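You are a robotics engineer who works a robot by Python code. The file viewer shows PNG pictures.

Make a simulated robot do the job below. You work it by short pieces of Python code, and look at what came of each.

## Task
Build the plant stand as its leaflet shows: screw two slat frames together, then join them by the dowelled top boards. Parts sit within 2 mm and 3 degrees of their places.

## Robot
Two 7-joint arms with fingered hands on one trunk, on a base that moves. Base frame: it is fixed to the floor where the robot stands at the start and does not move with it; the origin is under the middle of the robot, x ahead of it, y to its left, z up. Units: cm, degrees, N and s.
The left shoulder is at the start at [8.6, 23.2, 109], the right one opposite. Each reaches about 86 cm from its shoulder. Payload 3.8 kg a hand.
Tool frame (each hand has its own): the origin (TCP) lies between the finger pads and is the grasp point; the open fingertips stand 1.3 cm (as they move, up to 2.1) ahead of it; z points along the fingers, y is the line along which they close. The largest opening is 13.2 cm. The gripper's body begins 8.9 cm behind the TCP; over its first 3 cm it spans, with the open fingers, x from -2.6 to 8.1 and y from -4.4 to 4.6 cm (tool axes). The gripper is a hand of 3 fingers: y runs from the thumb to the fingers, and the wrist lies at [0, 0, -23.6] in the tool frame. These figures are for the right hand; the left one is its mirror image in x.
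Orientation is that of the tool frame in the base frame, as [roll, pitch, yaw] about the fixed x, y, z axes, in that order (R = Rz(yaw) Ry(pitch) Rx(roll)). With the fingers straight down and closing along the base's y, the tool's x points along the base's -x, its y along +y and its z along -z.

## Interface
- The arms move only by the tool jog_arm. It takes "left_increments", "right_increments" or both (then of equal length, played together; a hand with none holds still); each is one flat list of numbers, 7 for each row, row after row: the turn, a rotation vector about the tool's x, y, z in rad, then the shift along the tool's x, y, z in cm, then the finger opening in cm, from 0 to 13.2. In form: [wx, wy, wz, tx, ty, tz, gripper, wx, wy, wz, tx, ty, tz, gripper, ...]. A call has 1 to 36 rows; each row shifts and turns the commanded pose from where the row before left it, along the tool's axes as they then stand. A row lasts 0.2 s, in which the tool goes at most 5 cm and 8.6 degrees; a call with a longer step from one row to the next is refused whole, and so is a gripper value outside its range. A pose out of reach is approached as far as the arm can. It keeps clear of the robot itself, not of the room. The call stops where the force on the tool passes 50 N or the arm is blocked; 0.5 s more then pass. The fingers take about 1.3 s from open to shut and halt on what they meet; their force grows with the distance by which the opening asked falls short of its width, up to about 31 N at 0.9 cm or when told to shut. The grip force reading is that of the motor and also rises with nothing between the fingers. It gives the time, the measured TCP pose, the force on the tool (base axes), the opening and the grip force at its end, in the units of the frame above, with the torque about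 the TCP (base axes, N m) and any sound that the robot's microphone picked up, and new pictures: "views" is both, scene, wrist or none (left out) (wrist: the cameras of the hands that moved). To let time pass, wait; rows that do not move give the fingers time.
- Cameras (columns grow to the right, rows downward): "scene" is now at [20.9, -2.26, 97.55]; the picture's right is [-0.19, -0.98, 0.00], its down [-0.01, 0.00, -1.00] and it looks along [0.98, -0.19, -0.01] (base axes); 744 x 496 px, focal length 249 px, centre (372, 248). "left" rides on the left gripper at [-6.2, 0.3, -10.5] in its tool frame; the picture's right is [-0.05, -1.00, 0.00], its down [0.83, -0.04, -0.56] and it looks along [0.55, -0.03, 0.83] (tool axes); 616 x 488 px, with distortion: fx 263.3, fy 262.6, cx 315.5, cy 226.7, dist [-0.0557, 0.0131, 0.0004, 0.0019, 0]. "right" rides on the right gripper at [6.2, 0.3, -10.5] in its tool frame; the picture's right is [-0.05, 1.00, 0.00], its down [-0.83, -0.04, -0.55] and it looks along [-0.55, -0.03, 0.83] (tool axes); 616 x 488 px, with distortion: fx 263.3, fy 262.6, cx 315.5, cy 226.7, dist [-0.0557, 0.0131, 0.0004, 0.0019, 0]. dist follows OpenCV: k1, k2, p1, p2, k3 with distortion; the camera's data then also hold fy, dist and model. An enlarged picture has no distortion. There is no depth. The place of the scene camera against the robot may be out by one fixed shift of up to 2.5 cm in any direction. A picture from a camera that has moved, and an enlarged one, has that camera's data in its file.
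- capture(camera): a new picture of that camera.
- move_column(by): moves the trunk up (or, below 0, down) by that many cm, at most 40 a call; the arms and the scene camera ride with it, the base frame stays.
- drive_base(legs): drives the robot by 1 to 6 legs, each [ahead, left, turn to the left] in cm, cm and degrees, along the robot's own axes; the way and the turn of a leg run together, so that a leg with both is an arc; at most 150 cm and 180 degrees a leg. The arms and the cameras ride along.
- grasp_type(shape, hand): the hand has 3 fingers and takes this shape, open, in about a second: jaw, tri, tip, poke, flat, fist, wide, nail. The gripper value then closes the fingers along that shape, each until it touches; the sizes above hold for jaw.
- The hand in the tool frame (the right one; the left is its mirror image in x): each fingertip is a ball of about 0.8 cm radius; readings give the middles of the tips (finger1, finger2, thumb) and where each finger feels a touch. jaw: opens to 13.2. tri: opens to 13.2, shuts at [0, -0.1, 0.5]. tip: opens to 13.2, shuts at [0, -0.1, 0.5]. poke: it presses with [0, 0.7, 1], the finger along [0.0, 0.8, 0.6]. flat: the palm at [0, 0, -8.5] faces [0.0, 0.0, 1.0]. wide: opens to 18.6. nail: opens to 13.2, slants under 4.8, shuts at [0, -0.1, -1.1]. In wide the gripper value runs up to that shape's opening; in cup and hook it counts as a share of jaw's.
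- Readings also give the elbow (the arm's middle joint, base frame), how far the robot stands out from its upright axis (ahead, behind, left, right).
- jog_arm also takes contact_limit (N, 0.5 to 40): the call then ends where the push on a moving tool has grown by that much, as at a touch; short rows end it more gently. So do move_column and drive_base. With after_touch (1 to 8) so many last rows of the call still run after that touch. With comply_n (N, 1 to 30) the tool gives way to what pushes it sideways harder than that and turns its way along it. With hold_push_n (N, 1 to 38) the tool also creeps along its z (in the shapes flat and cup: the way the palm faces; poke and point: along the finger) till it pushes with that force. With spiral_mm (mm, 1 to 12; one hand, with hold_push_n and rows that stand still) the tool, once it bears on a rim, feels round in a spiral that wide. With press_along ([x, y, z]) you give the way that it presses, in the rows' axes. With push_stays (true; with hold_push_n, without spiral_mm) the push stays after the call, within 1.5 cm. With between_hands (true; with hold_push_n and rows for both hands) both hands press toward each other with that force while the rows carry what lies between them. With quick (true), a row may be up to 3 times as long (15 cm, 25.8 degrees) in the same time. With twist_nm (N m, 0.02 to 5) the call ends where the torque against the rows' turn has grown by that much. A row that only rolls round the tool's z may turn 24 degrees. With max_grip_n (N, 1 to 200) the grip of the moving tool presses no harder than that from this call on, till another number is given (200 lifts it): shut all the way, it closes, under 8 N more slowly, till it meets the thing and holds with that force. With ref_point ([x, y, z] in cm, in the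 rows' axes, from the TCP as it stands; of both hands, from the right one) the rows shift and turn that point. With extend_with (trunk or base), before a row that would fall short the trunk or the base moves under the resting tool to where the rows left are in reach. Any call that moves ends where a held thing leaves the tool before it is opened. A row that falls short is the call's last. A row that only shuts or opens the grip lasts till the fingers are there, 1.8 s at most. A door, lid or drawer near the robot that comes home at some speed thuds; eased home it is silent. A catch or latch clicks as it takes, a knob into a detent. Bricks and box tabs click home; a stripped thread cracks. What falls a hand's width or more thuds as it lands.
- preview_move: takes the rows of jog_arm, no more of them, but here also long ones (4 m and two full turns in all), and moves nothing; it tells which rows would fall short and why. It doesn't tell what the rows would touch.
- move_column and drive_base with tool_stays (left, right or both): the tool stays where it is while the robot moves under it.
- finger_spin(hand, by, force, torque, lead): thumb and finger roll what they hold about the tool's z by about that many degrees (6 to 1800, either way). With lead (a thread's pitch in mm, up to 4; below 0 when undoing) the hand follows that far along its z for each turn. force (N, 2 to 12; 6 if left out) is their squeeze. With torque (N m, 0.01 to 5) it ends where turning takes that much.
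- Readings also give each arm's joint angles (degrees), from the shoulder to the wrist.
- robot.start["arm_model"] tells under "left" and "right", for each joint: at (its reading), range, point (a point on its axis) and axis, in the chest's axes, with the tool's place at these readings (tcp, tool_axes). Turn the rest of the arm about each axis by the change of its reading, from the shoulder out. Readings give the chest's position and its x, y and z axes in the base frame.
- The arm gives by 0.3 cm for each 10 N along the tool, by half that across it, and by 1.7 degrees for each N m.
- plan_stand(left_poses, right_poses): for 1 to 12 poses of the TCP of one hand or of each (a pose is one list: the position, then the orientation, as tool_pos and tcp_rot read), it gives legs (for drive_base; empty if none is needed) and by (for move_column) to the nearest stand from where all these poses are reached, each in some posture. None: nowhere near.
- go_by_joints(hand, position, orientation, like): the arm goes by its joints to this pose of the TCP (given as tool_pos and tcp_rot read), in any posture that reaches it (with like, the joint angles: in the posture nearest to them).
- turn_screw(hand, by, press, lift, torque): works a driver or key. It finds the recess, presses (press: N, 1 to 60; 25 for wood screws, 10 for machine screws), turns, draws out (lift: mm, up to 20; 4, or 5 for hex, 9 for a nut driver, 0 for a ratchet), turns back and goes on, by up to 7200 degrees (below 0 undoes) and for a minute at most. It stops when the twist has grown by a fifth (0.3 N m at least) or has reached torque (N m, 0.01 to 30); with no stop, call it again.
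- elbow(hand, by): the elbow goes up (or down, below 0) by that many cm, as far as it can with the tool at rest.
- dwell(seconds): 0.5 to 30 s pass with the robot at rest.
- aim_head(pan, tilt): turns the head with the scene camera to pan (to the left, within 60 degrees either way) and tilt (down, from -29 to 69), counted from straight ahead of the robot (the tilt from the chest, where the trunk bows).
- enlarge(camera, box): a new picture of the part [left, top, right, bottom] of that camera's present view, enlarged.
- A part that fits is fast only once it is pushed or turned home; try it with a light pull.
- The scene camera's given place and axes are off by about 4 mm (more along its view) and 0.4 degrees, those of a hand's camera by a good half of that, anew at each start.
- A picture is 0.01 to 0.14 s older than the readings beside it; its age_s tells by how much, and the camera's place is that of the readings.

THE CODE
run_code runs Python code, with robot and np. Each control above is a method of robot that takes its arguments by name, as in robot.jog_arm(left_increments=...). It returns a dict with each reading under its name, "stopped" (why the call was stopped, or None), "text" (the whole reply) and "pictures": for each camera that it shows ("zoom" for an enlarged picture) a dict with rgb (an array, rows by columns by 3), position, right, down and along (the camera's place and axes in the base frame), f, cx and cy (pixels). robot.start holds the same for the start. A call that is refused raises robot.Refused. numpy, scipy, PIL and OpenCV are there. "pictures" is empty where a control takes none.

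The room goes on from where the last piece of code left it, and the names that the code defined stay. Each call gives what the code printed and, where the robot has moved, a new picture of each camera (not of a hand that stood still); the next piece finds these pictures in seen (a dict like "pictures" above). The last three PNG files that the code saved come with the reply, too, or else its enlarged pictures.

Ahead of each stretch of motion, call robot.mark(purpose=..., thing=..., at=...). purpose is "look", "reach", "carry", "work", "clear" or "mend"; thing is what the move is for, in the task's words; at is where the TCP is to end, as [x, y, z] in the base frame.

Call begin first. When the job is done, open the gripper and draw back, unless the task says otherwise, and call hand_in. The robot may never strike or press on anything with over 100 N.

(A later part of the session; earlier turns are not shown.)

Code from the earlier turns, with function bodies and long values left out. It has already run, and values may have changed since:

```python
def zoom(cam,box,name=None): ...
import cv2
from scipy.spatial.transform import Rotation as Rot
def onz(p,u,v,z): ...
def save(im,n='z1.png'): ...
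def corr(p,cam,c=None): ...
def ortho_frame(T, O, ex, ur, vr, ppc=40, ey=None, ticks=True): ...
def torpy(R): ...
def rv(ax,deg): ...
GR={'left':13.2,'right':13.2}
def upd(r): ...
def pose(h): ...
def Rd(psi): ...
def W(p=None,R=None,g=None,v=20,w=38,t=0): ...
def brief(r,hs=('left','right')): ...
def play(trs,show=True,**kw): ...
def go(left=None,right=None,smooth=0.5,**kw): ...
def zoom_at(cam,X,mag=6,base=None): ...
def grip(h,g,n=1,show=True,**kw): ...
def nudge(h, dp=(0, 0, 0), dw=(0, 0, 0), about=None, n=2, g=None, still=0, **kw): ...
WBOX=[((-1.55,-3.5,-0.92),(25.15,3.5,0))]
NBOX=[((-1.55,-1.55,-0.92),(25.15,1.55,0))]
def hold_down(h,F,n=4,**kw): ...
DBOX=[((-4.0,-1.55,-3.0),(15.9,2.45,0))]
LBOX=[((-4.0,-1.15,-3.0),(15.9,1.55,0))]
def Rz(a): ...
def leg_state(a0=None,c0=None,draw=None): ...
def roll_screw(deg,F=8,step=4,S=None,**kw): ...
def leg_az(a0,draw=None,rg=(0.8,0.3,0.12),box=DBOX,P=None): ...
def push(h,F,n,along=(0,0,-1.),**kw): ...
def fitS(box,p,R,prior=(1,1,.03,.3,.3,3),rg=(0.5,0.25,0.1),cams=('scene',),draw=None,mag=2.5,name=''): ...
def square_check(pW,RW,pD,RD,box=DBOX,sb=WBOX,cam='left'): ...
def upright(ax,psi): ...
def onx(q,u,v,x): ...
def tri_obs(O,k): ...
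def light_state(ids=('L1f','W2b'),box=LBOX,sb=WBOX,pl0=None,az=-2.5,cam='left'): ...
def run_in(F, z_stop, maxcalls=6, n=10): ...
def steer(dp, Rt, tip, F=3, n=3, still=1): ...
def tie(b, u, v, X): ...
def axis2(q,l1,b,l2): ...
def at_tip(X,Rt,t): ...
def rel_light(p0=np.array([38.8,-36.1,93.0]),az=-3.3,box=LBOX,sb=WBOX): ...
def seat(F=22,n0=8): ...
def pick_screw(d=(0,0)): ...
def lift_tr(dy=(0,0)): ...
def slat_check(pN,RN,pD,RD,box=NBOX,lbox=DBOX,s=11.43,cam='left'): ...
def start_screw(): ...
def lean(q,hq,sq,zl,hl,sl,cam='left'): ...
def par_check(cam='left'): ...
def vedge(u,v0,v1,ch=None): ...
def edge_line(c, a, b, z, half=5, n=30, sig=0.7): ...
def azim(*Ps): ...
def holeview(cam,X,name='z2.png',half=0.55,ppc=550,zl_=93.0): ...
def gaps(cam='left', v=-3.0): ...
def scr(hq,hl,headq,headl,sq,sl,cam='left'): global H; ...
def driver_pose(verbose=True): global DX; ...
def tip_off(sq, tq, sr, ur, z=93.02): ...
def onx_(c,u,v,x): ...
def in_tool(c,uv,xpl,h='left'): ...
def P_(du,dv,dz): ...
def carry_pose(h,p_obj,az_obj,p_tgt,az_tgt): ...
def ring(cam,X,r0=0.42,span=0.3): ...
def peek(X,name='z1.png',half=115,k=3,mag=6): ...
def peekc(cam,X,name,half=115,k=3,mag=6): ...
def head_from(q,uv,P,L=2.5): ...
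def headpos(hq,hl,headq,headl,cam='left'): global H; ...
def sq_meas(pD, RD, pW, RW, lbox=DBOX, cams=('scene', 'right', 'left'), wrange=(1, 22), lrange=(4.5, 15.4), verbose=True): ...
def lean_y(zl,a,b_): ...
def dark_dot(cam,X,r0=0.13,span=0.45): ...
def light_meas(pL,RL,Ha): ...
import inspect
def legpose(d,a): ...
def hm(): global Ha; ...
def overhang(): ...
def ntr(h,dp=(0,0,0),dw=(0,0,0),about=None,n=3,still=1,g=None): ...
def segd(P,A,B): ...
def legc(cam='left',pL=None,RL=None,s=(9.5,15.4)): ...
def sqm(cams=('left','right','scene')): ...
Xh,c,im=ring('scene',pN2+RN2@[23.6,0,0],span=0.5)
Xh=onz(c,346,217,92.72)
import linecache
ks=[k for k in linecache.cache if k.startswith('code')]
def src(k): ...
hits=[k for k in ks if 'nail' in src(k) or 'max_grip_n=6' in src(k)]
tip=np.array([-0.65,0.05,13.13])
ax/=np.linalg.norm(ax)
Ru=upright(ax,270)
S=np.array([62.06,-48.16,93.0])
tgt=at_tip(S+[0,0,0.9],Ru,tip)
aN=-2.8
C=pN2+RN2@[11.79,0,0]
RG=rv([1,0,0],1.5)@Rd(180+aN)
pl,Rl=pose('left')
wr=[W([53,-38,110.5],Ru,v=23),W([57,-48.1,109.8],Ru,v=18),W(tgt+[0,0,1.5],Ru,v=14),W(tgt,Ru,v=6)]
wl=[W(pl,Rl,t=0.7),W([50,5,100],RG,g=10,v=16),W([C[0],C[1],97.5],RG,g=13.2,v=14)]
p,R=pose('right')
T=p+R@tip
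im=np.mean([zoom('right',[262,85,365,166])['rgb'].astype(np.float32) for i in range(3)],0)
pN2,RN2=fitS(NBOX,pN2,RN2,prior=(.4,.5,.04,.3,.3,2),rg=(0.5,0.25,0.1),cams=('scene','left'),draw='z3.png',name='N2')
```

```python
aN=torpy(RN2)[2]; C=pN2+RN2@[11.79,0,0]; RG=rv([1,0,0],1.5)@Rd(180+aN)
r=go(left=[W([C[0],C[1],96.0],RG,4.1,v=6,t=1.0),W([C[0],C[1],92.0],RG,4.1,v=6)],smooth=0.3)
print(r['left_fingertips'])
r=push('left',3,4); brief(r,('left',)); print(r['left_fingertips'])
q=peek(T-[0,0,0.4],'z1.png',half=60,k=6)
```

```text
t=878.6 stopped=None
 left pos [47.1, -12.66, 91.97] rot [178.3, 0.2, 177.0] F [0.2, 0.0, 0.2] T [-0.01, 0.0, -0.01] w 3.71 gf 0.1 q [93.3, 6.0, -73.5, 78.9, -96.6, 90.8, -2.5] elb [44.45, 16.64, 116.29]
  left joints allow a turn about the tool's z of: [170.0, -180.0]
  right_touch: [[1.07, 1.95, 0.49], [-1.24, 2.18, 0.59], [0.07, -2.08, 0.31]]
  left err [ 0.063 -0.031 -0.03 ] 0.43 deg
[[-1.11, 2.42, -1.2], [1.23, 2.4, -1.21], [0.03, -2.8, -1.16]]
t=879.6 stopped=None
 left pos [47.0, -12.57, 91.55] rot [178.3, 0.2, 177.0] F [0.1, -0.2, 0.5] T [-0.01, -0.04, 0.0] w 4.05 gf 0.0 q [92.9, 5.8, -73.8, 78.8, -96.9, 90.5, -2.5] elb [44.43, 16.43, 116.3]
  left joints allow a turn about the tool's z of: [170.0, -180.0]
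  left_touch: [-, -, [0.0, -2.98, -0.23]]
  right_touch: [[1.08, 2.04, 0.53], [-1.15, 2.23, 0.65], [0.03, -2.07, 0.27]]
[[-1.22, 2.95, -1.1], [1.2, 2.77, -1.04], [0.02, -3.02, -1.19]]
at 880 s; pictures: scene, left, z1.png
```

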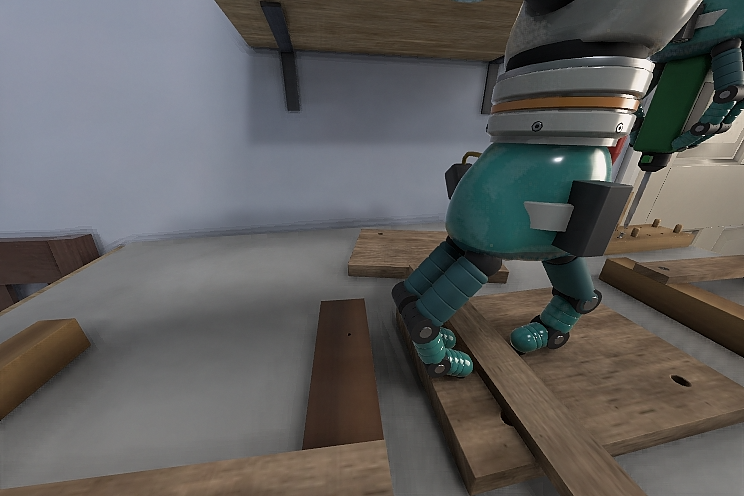

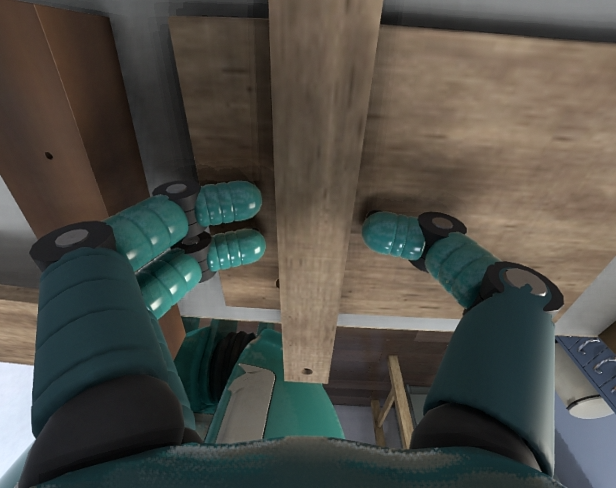

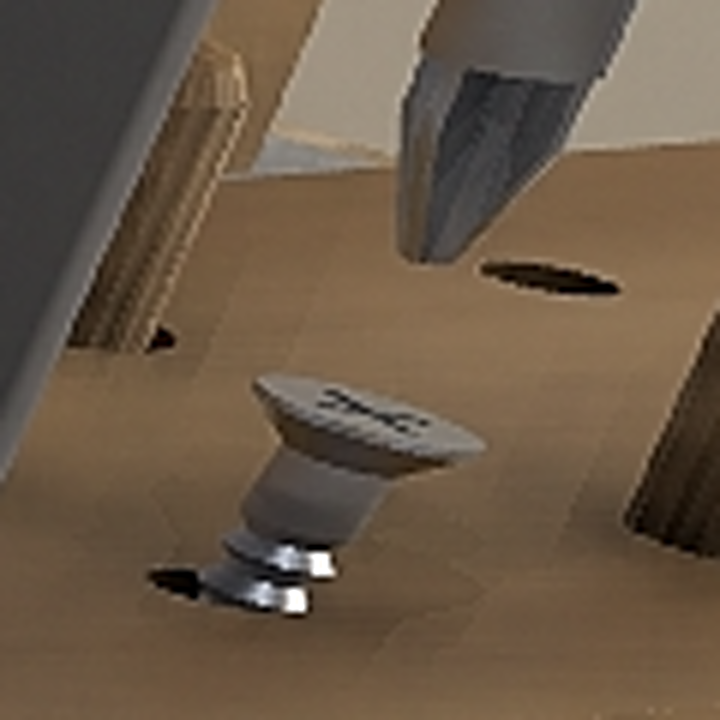

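```python
GR['left']=0; r=push('left',3,2,max_grip_n=6); brief(r,('left',)); print(r['left_fingertips'])
p,R=pose('left'); print([ (p+R@np.array(t)).round(2) for t in r['left_fingertips']])
cp=lambda x,y:(260+(x+.5)/6-.5,280+(y+.5)/6-.5)
S,T=tip_off((370,411),(428,263),cp(392,352),(cp(376,400),cp(376,700)))
```

```text
t=881.6 stopped=None
 left pos [46.94, -12.54, 91.47] rot [178.4, 0.0, 176.9] F [-0.4, -0.6, 3.7] T [-0.05, -0.03, 0.0] w 2.76 gf 5.6 q [92.8, 5.8, -73.9, 78.7, -97.0, 90.3, -2.6] elb [44.43, 16.43, 116.3]
  left joints allow a turn about the tool's z of: [170.0, -180.0]
  left_touch: [[-1.18, 1.41, -1.06], [1.11, 1.41, -1.14], [0.04, -1.82, -0.98]]
  right_touch: [[1.09, 2.0, 0.53], [-1.29, 2.18, 0.6], [-0.02, -2.09, 0.26]]
[[-1.21, 2.11, -1.07], [1.21, 2.06, -1.12], [0.02, -2.35, -1.35]]
[array([ 48.26, -10.53,  92.6 ]), array([ 45.84, -10.45,  92.65]), array([ 46.79, -14.92,  92.75])]
head [ 61.953 -48.178  93.024] [0.0, 0.0] tip-head [ 0.035 -0.022  0.671]
at 882 s; pictures: scene, left
```

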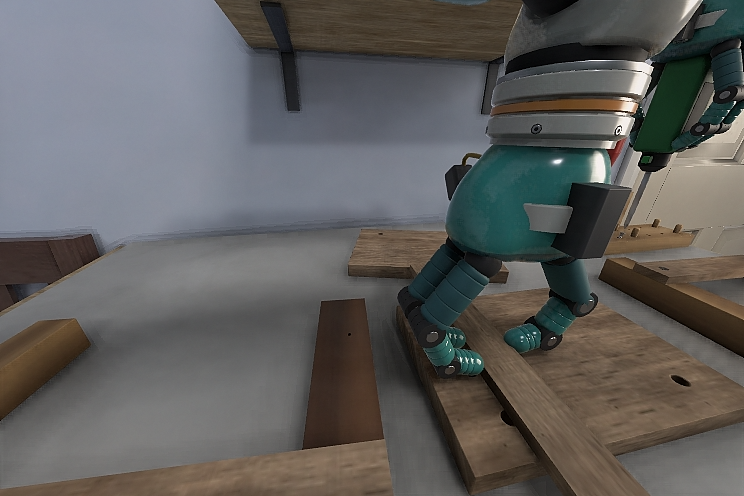

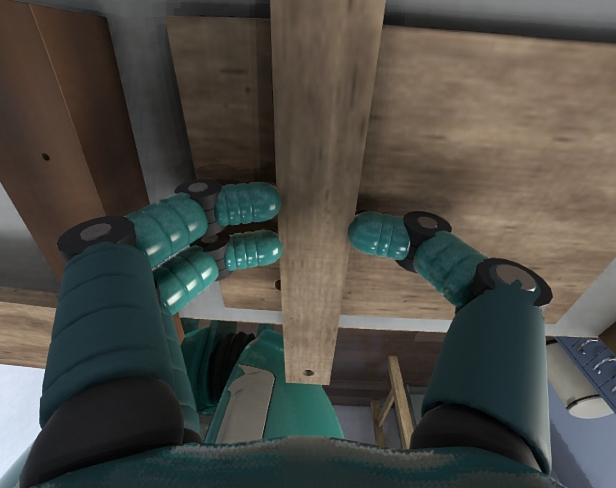

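```python
robot.mark(purpose='reach',thing='screw 3 of frame 2',at=[62.05,-48.13,105.75])
r=nudge('right',(-0.03,0.02,-0.55),n=2,show=False)
r=push('right',7.5,4); p,R=pose('right'); print(p,p+R@tip-S,r['right_force'],r['right_wrist_torque'])
q=peek(S+[0,0,0.2],'z1.png',half=60,k=6)
```

```text
[ 62.06 -48.   105.73] [ 0.058  0.14  -0.44 ] [0.1, -0.7, 3.4] [-0.03, 0.03, 0.05]
at 884 s; pictures: scene, right, z1.png
```

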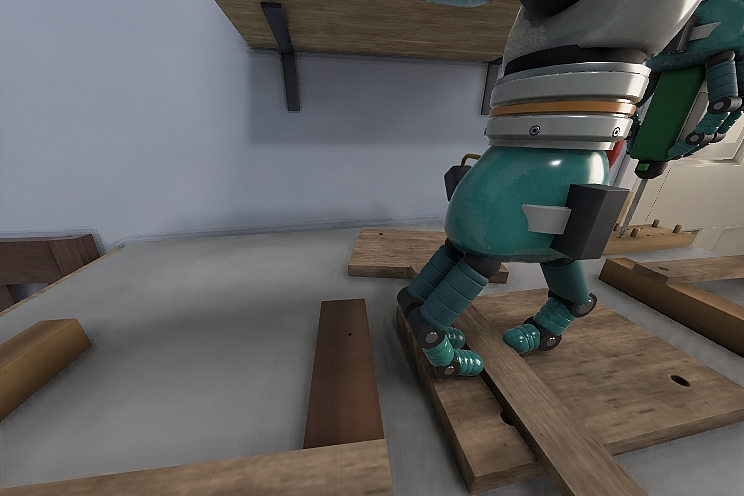

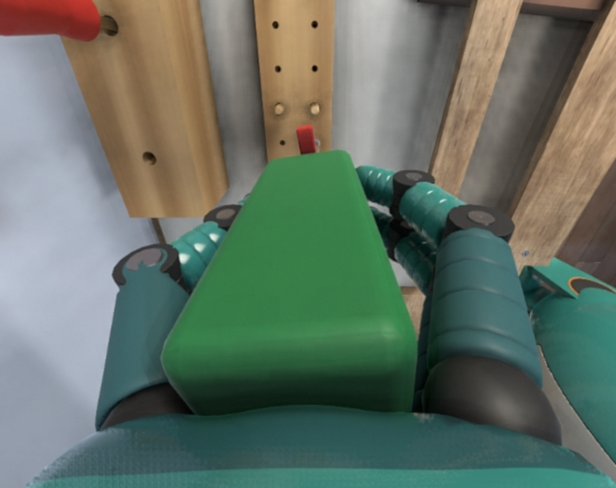

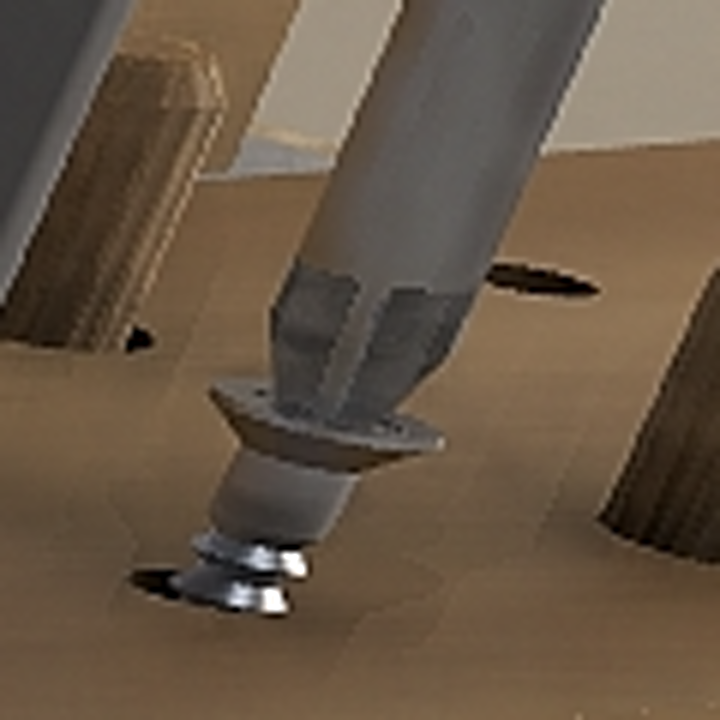

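```python
robot.mark(purpose='carry',thing='narrow slat of frame 2',at=[51.7,8.9,92.8])
p,R=pose('left')
r=play({'right':lift_tr((0,-0.05)),'left':[(p+[0,0,dz],R,0) for dz in(0,0.3,0.8,1.4,2.1,2.8,3.2)]}); print(r['left_fingertips'])
p,R=pose('right'); q=peek(p+R@tip-[0,0,1],'z1.png',half=90,k=4)
pl,Rl=pose('left'); dz=pl[2]-91.5
pN2,RN2=fitS(NBOX,pN2+[0,0,dz],RN2,name='N2',cams=('scene','left'),prior=(1,1,1,3,3,3),rg=(0.6,0.3,0.1),draw='z2.png')
Rrel=Rl.T@RN2; prel=Rl.T@(pN2-pl); print(prel,torpy(Rrel))
```

```text
t=886.1 stopped=None
 right pos [62.04, -48.19, 110.03] rot [180.0, -3.1, -89.7] F [0.6, 0.5, -2.8] T [-0.02, 0.03, 0.01] w 3.75 gf 31.3 q [92.8, 78.1, -73.0, 61.6, -84.0, 100.9, 4.3] elb [32.53, -46.61, 127.55]
 left pos [47.09, -12.56, 94.37] rot [178.2, 0.1, 177.0] F [0.2, 0.4, -0.4] T [-0.01, 0.01, 0.01] w 2.72 gf 6.3 q [95.4, 6.7, -71.7, 79.3, -94.6, 92.7, -2.4] elb [44.69, 16.65, 117.74]
  left joints allow a turn about the tool's z of: [170.0, -180.0]
  right joints allow a turn about the tool's z of: [160.0, -170.0]
  left_touch: [[-1.2, 1.39, -1.11], [1.15, 1.5, -0.95], [0.02, -1.64, -1.1]]
  right_touch: [[1.04, 2.05, 0.5], [-1.19, 2.23, 0.63], [0.07, -2.12, 0.3]]
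  right err [-0.02 -0.14 -0.1 ] 0.14 deg
  left err [ 0.15 -0.07 -0.28] 0.25 deg
[[-1.1, 1.97, -1.08], [1.22, 2.04, -1.12], [0.01, -2.39, -1.2]]
fit n [60, 52] mad [0.007, 0.003] sd [0.999 0.076 0.069 0.551 0.163 0.13 ] view corr [[-0.0, -0.0, -0.0, -0.0, -0.0, 0.0], [0.04, -0.0, 0.01, 0.01, 0.02, -0.01]]
N2 [ 35.254 -12.203  95.549] [ 0.285 -0.111 -2.556]
[11.836 -0.225 -1.207] [178.486  -0.003 179.556]
at 886 s; pictures: scene, right, left, z1.png, z2.png
```

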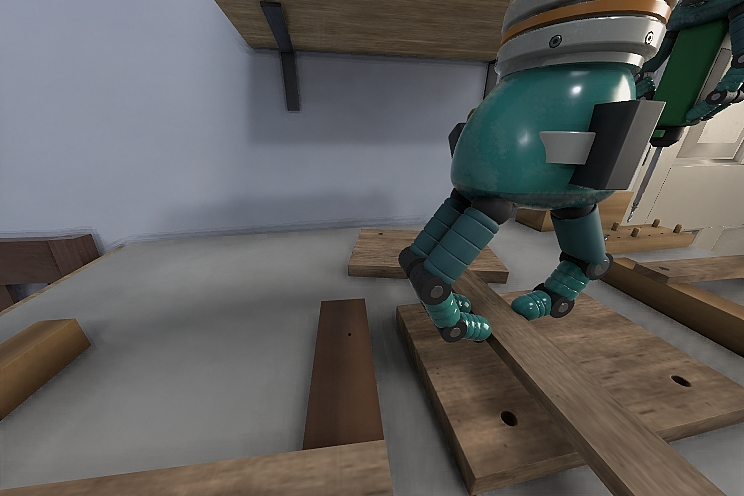

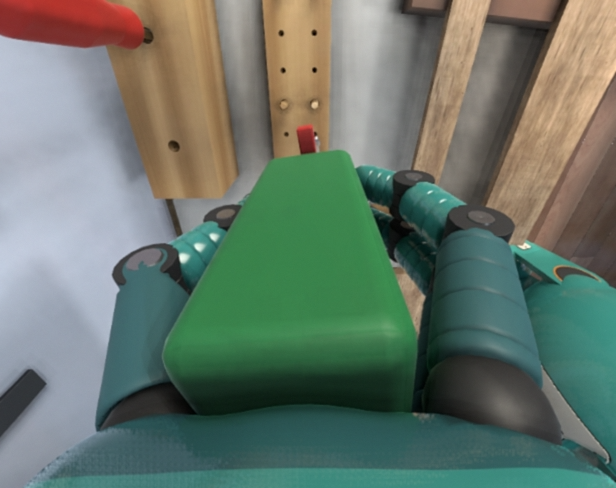

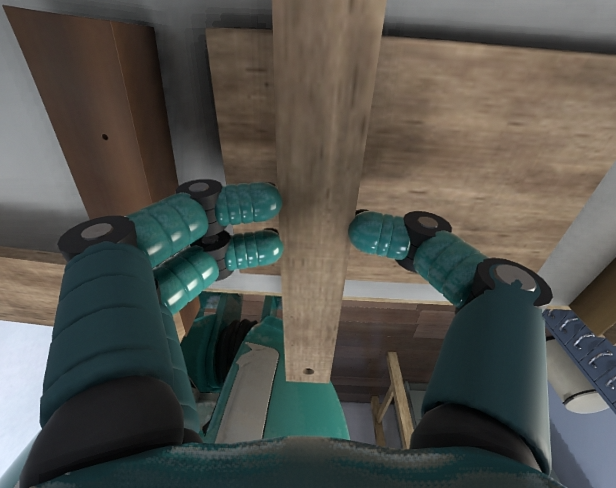

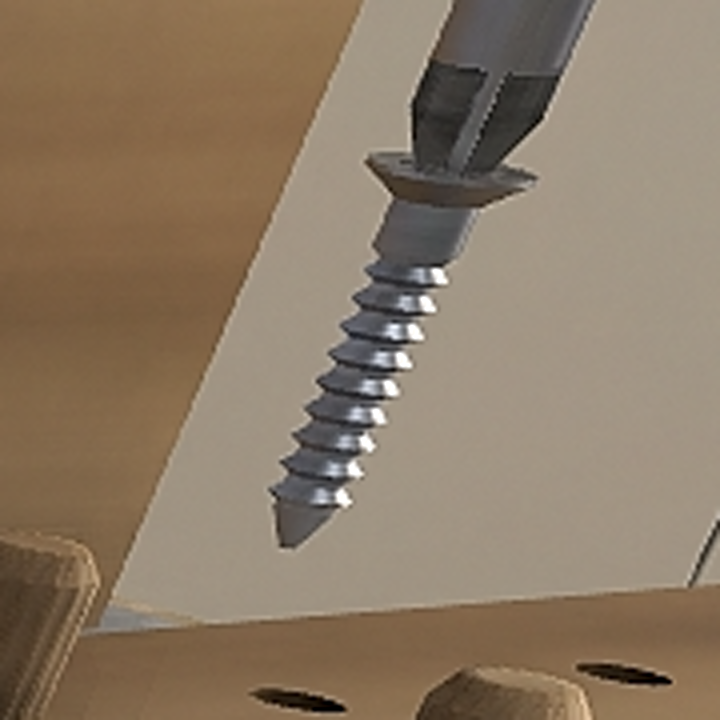

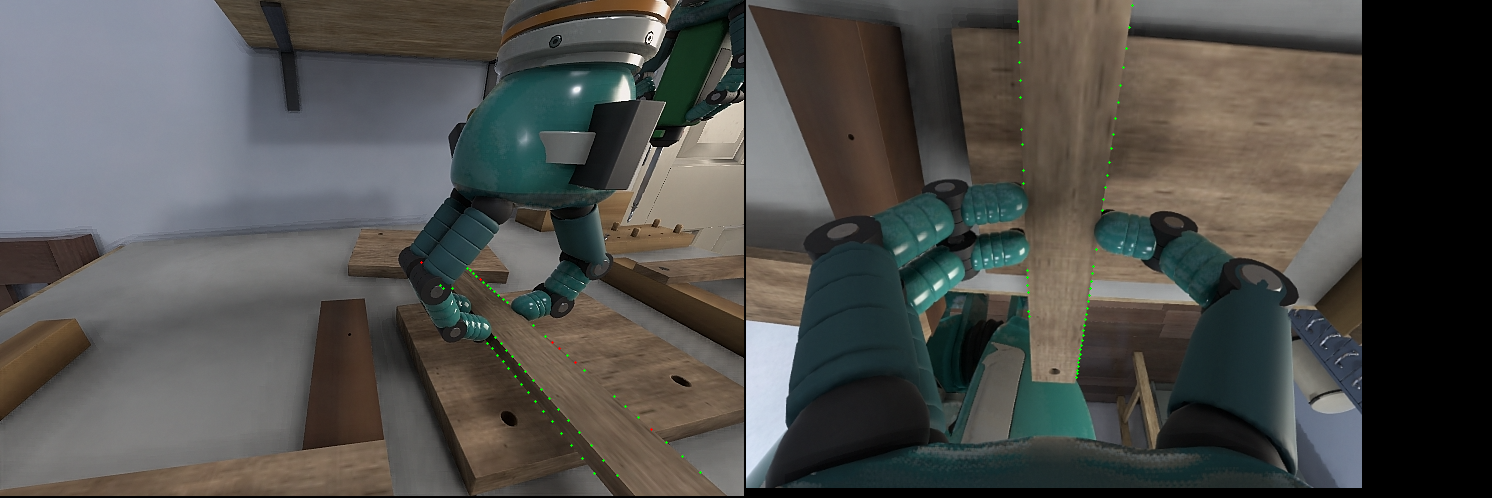

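```python
Df=np.array([50.26,-2.84,93.0]); Lf=np.array([53.14,20.62,93.0])
RNt=Rz(82.9); pNt=Df+[0,0,0.92]
Rh=RNt@Rrel.T; ph=pNt-Rh@prel; print(ph,torpy(Rh))
pl,Rl=pose('left'); p,R=pose('right'); Ru=upright(ax,270)
wl=[W([48.3,-8,95.2],Rz(18)@Rl,0,v=12,w=34),W(ph+[0,0,2.2],Rh,0,v=12,w=34),W(ph+[0,0,0.45],Rh,0,v=4)]
wr=[W([55,-47,110.8],Ru,v=12),W([52,-24,110.8],Ru,v=12)]
r=go(left=wl,right=wr)
r=upd(robot.aim_head(pan=16,tilt=26))
pl,Rl=pose('left')
pN2,RN2=fitS(NBOX,pl+Rl@prel,Rl@Rrel,name='N2',cams=('scene','left'),prior=(1,1,1,3,3,3),rg=(0.4,0.2,0.1),draw='z1.png'); print(pN2-pNt,pN2+RN2@[23.58,0,0]-Lf-[0,0,.92])
```

```text
[51.559  8.927 92.718] [178.486  -0.009 -97.544]
t=890.2 stopped=None
 left pos [51.45, 8.89, 93.26] rot [178.1, 0.2, -97.3] F [-0.7, -1.1, -0.1] T [-0.01, -0.03, -0.01] w 2.73 gf 5.7 q [80.9, 41.3, -66.9, 104.9, -94.7, 93.3, 71.4] elb [43.47, 37.42, 115.89]
 right pos [52.2, -23.81, 110.59] rot [-179.8, -3.2, -90.4] F [-0.4, 0.4, -2.5] T [0.01, 0.02, 0.02] w 3.74 gf 30.9 q [97.7, 76.2, -67.9, 108.7, -73.0, 100.4, 56.3] elb [33.68, -45.48, 129.13]
  left joints allow a turn about the tool's z of: [240.0, -100.0]
  right joints allow a turn about the tool's z of: [120.0, -230.0]
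  left_touch: [[-1.14, 1.43, -1.03], [1.1, 1.39, -1.04], [0.03, -1.64, -1.03]]
  right_touch: [[1.12, 1.95, 0.47], [-1.27, 2.24, 0.57], [0.02, -2.12, 0.22]]
  left err [-0.109 -0.037  0.092] 0.50 deg
  right err [ 0.2   0.19 -0.21] 0.39 deg
fit n [127, 73] mad [0.004, 0.004] sd [0.037 0.033 0.034 0.092 0.242 0.109] view corr [[-0.0, -0.0, -0.0, 0.0, -0.0, 0.0], [0.07, -0.02, 0.12, -0.01, 0.01, 0.02]]
N2 [50.054 -2.872 94.431] [ 0.054  0.245 83.017]
[-0.206 -0.032  0.511] [-0.219 -0.087  0.41 ]
at 892 s; pictures: scene, right, left, z1.png
```

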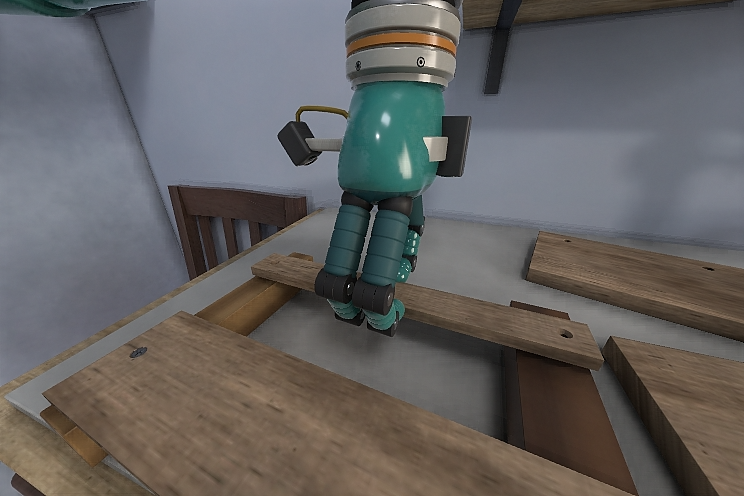

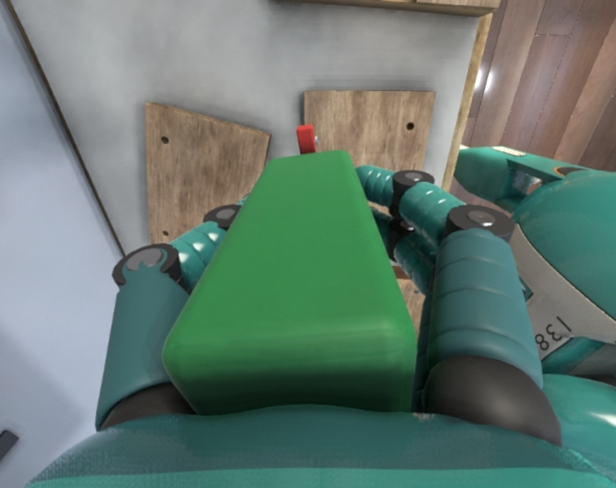

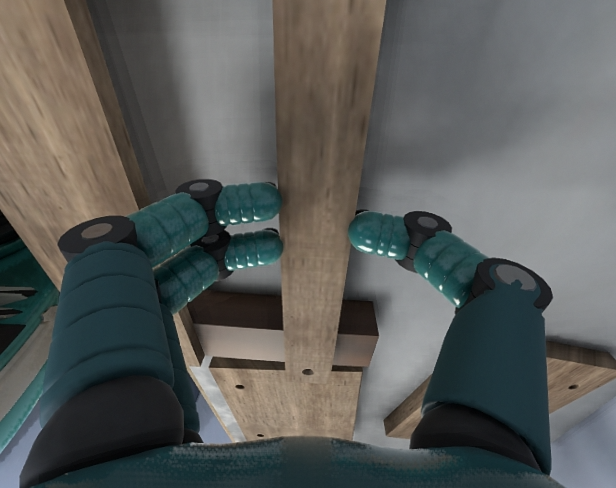

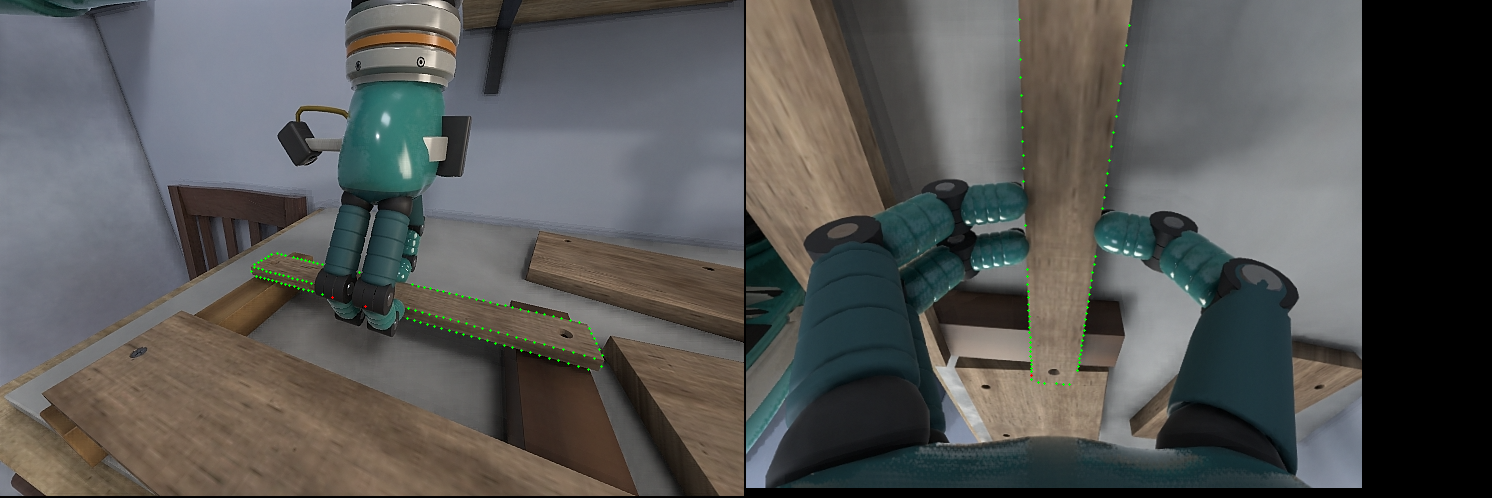

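```python
def frame_fit(pW,RW):
    pW,RW=fitS(WBOX,pW,RW,name='wide',prior=(1,1,.01,.05,.05,2),rg=(0.4,0.2,0.1))
    Hb=pW+RW@[23.58,0,0]; az=torpy(RW)[2]+90
    pD,RD=fitS(DBOX,Hb-[0,0,.92],Rz(az-0.25),name='dark',prior=(.3,.3,.01,.05,.05,.5),rg=(0.3,0.15,0.08))
    pL,RL=fitS(LBOX,pW-[0,0,.92],Rz(az-0.15),name='light',prior=(.3,.3,.01,.05,.05,.5),rg=(0.3,0.15,0.08))
    print('from wide: Df',Hb+Rz(az-0.25)@[11.43,0,0],'Lf',pW+Rz(az-0.15)@[11.43,0,0]); print('from legs: Df',pD+RD@[11.43,0,0],'Lf',pL+RL@[11.43,0,0])
    return pW,RW,pD,RD,pL,RL
pW2,RW2,pD2,RD2,pL2,RL2=frame_fit(np.array([41.72,22.05,93.92]),Rz(-97.05))
print('N2 holes',pN2,pN2+RN2@[23.58,0,0])
```

```text
fit n [101] mad [0.005] sd [0.019 0.033 0.009 0.049 0.049 0.055] view corr [[0.0, 0.0, 0.0, -0.0, 0.0, -0.0]]
wide [41.629 22.131 93.922] [  0.01   -0.007 -97.034]
fit n [55] mad [0.005] sd [0.044 0.028 0.01  0.049 0.049 0.127] view corr [[-0.0, -0.0, -0.0, 0.0, -0.0, -0.0]]
dark [38.816 -1.315 93.003] [-0.007  0.007 -7.537]
fit n [55] mad [0.02] sd [0.021 0.037 0.01  0.05  0.046 0.17 ] view corr [[-0.0, -0.01, -0.0, 0.0, -0.0, 0.0]]
light [41.671 22.138 92.999] [-0.002  0.009 -7.258]
from wide: Df [50.079 -2.72  93.925] Lf [52.969 20.702 93.922]
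from legs: Df [50.147 -2.814 93.002] Lf [53.009 20.694 92.997]
N2 holes [50.054 -2.872 94.431] [52.921 20.533 94.33 ]
at 892 s; pictures: 3945_zoom.png, 3946_zoom.png, 3947_zoom.png
```

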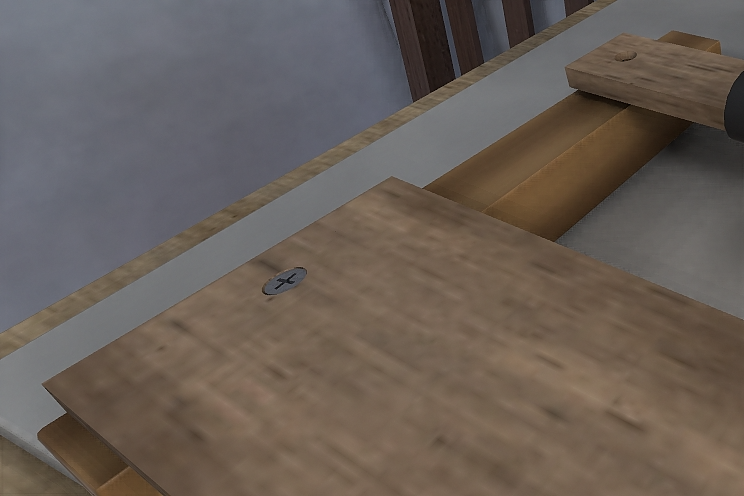

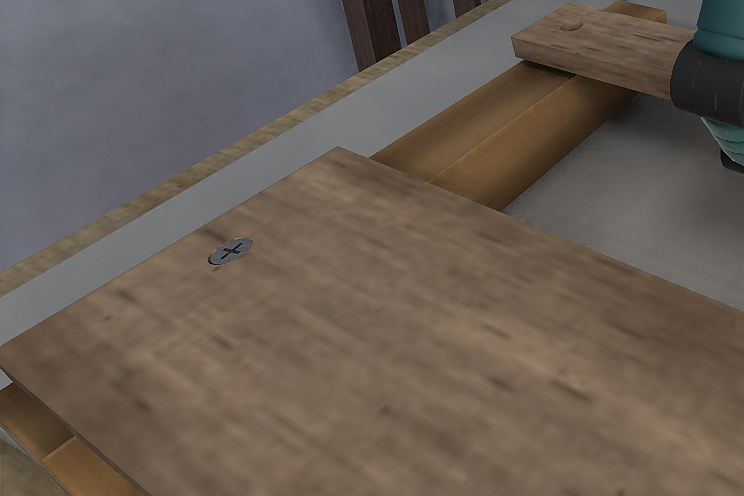

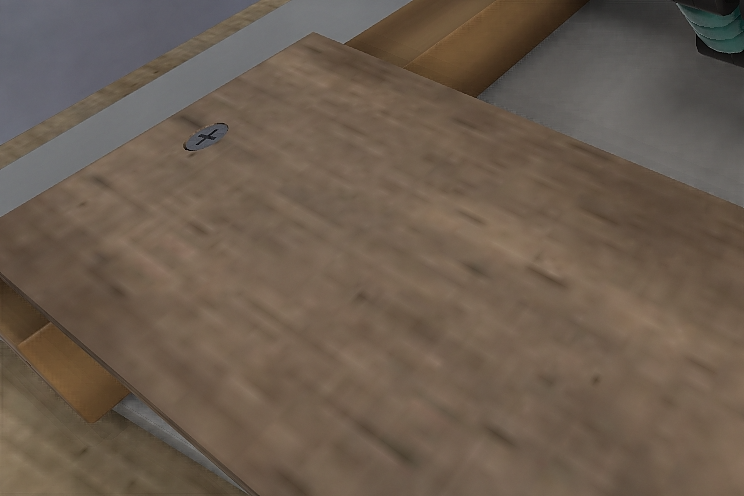

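```python
Df=np.array([50.13,-2.78,93.0]); Lf=np.array([53.0,20.70,93.0])
pl,Rl=pose('left'); v=Rz(83)@[1,0,0]; u=Rz(-7)@[1,0,0]
Rl2=Rot.from_rotvec(np.radians(0.22)*u).as_matrix()@Rl
pt=tip+2.2*ax; Ha=Df+[0,0,0.92]
tg=at_tip(Ha+[1.6,0,1.0],Ru,pt)
robot.mark(purpose='carry',thing='screw 3 of frame 2',at=list(map(float,tg)))
r=go(left=[W(pl+[0.07,0.12,-0.2],Rl2,0,t=0.4),W(pl+[0.07,0.12,-0.48],Rl2,0,t=0.4)],right=[W(tg+[0,-3,0.5],Ru,v=18),W(tg,Ru,v=8)])
pN2,RN2=fitS(NBOX,Ha,Rz(83.0),name='N2',prior=(1,1,.05,.3,.3,2),rg=(0.3,0.15,0.08)); print(pN2-Df,pN2+RN2@[23.58,0,0]-Lf)
Hr=holeview('right',Ha)
```

```text
t=894.1 stopped=None
 left pos [51.49, 9.0, 92.83] rot [178.2, 0.1, -97.4] F [-0.2, -0.2, 0.3] T [0.0, 0.02, 0.01] w 2.73 gf 5.9 q [80.3, 41.3, -67.2, 104.9, -95.2, 92.9, 71.1] elb [43.08, 37.51, 115.42]
 right pos [51.63, -2.72, 110.37] rot [-179.9, -3.3, -89.8] F [0.8, 0.6, -4.1] T [0.04, -0.02, 0.01] w 3.74 gf 31.3 q [107.3, 44.1, -70.9, 98.6, -72.7, 98.4, 79.0] elb [43.3, -29.95, 130.67]
  left joints allow a turn about the tool's z of: [240.0, -100.0]
  right joints allow a turn about the tool's z of: [100.0, -250.0]
  left_touch: [[-1.25, 1.37, -1.02], [1.08, 1.4, -1.01], [0.02, -1.75, -1.11]]
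  right_touch: [[1.05, 2.02, 0.54], [-1.15, 2.19, 0.6], [0.09, -2.12, 0.32]]
  left err [-0.03 -0.01  0.03] 0.22 deg
  right err [-0.104 -0.023  0.104] 0.25 deg
fit n [124] mad [0.006] sd [0.046 0.039 0.038 0.129 0.197 0.163] view corr [[0.0, -0.0, -0.0, 0.0, 0.0, -0.0]]
N2 [50.084 -2.699 93.911] [ 0.051 -0.038 82.969]
[-0.046  0.081  0.911] [-0.029  0.004  0.927]
hole [50.296 -2.698 93.92 ] (picture: right = -y, up = +x, dots 1 mm)
at 894 s; pictures: scene, right, left, z2.png
```

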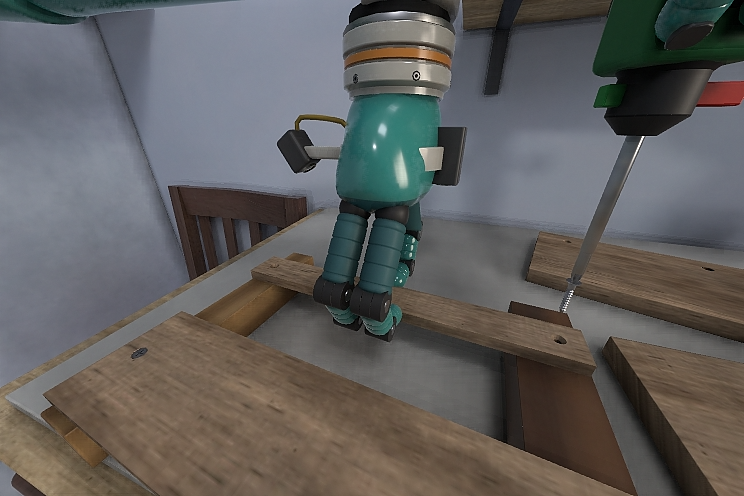

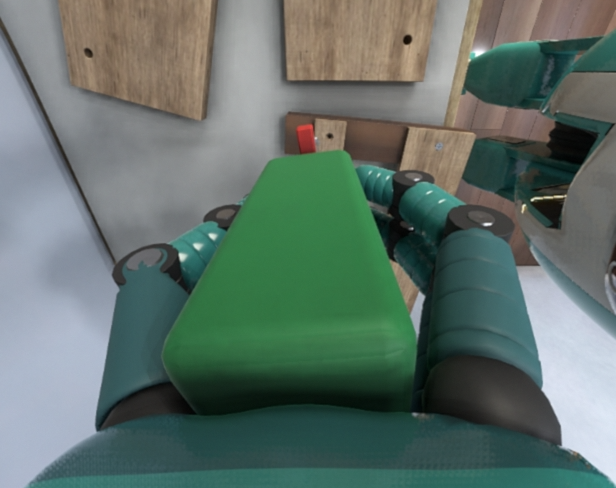

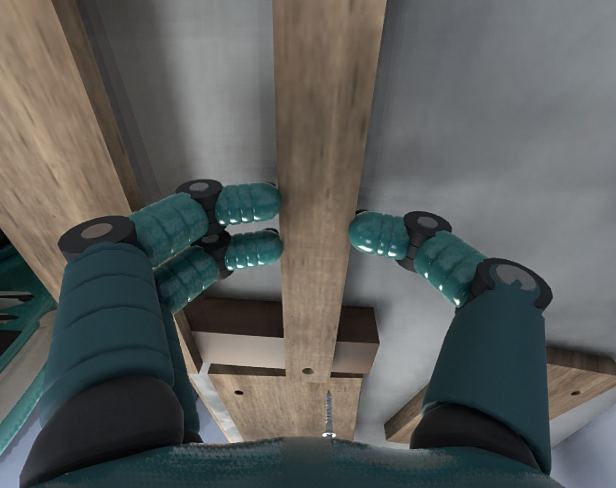

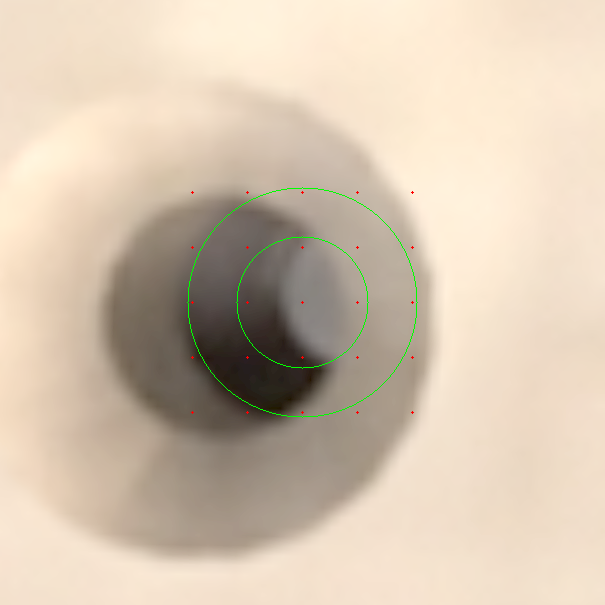

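```python
robot.mark(purpose='carry',thing='narrow slat of frame 2',at=[51.54,8.9,92.8])
r=nudge('left',(0.04,-0.10,-0.03),n=1,still=1)
pN2,RN2=fitS(NBOX,Ha,Rz(83.0),name='N2',prior=(1,1,.05,.3,.3,2),rg=(0.3,0.15,0.08)); print(pN2-Df,pN2+RN2@[23.58,0,0]-Lf)
Hr=holeview('right',Ha)
def flushview(X,name):
    z=zoom_at('scene',X,mag=6); c=corr(z,'scene')
    im=ortho_frame([c],X,[0,-1,0],(-2.0,2.0),(-1.2,1.2),ppc=200,ey=[1,0,0],ticks=True); save(im,name)
flushview(np.array([51.4,21.4,93.0]),'z1.png')
Xm=Ha+[0.8,0,1.2]; q=peek(Xm,'z3.png',half=240,k=2)
```

```text
t=894.7 stopped=None
 left pos [51.46, 8.92, 92.82] rot [178.2, 0.1, -97.4] F [-0.5, 0.0, -0.5] T [-0.02, -0.01, 0.01] w 2.73 gf 6.5 q [80.4, 41.2, -67.2, 104.7, -95.2, 92.9, 71.1] elb [43.77, 37.38, 115.64]
  left joints allow a turn about the tool's z of: [240.0, -100.0]
  left_touch: [[-1.17, 1.45, -0.98], [1.09, 1.35, -1.02], [0.01, -1.66, -1.1]]
  right_touch: [[1.1, 1.96, 0.52], [-1.14, 2.2, 0.55], [0.03, -2.09, 0.3]]
  left err [-0.07  0.02  0.02] 0.00 deg
fit n [125] mad [0.006] sd [0.047 0.039 0.038 0.129 0.196 0.164] view corr [[0.0, -0.0, -0.0, 0.0, 0.0, -0.0]]
N2 [50.11  -2.778 93.911] [ 0.05 -0.04 82.97]
[-0.02   0.002  0.911] [-0.004 -0.075  0.927]
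hole [50.332 -2.772 93.92 ] (picture: right = -y, up = +x, dots 1 mm)
at 895 s; pictures: scene, z2.png, z1.png, z3.png
```

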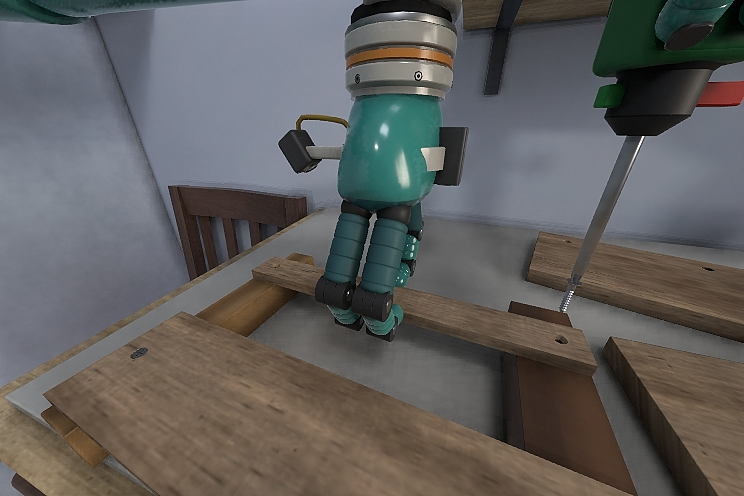

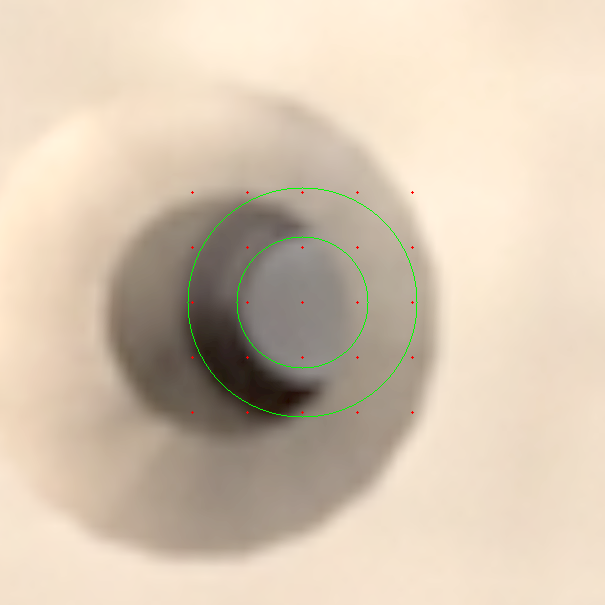

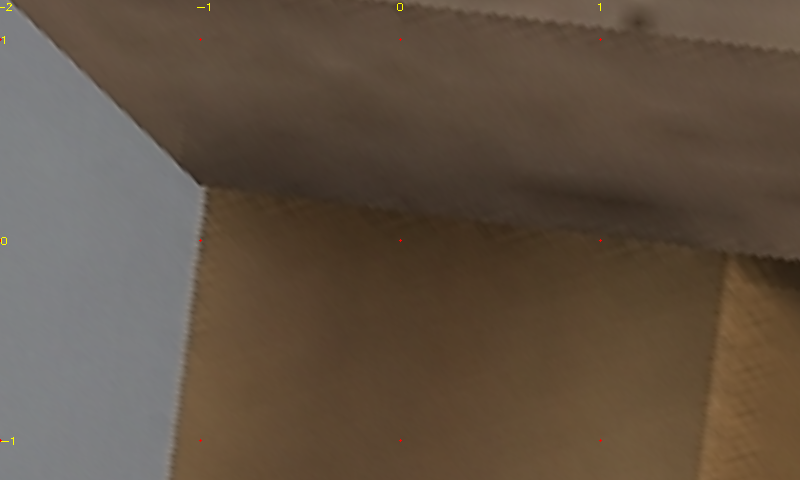

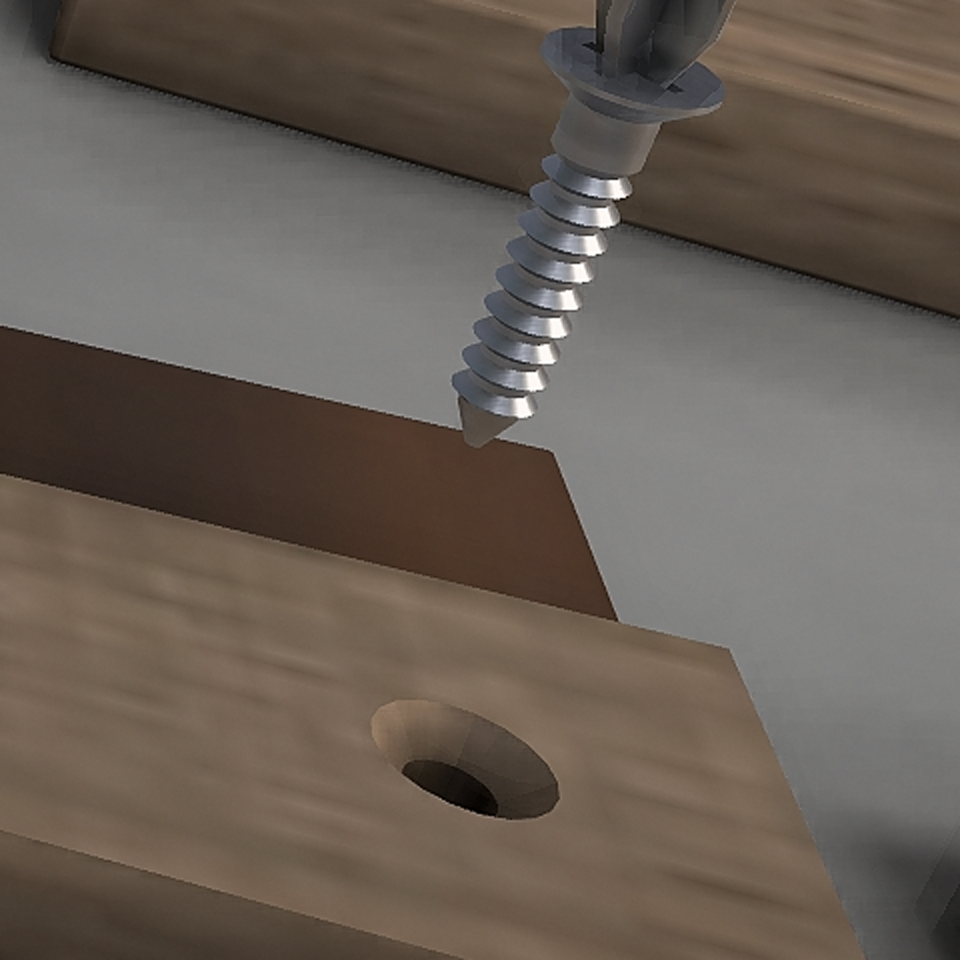

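```python
flushview(np.array([38.2,22.8,93.0]),'z1.png')
zl=peekc('left',Xm,'z2.png',half=200,k=2)
o=sq_meas(pL2,RL2,pW2,RW2,lbox=LBOX,cams=('scene',),lrange=(4.5,9.8))
o=sq_meas(pD2,RD2,pW2,RW2,lbox=DBOX,cams=('scene','right'),lrange=(3.7,9.8))
```

```text
scene {'L0': (-7.3, 5.3, 0.003, 0.03), 'L1': (-7.27, 5.3, 0.001, -0.05), 'W0': (82.98, 3.0, 0.0, 0.0), 'W1': (82.99, 21.0, 0.001, 0.0)}
scene {'L0': (-7.45, 3.0, 0.001, 0.01), 'W0': (82.97, 3.0, 0.0, 0.0), 'W1': (82.99, 21.0, 0.001, 0.0)}
right {'L1': (-7.01, 4.8, 0.007, 0.04), 'W0': (82.88, 21.0, 0.003, 0.24)}
at 895 s; pictures: z1.png, z2.png
```

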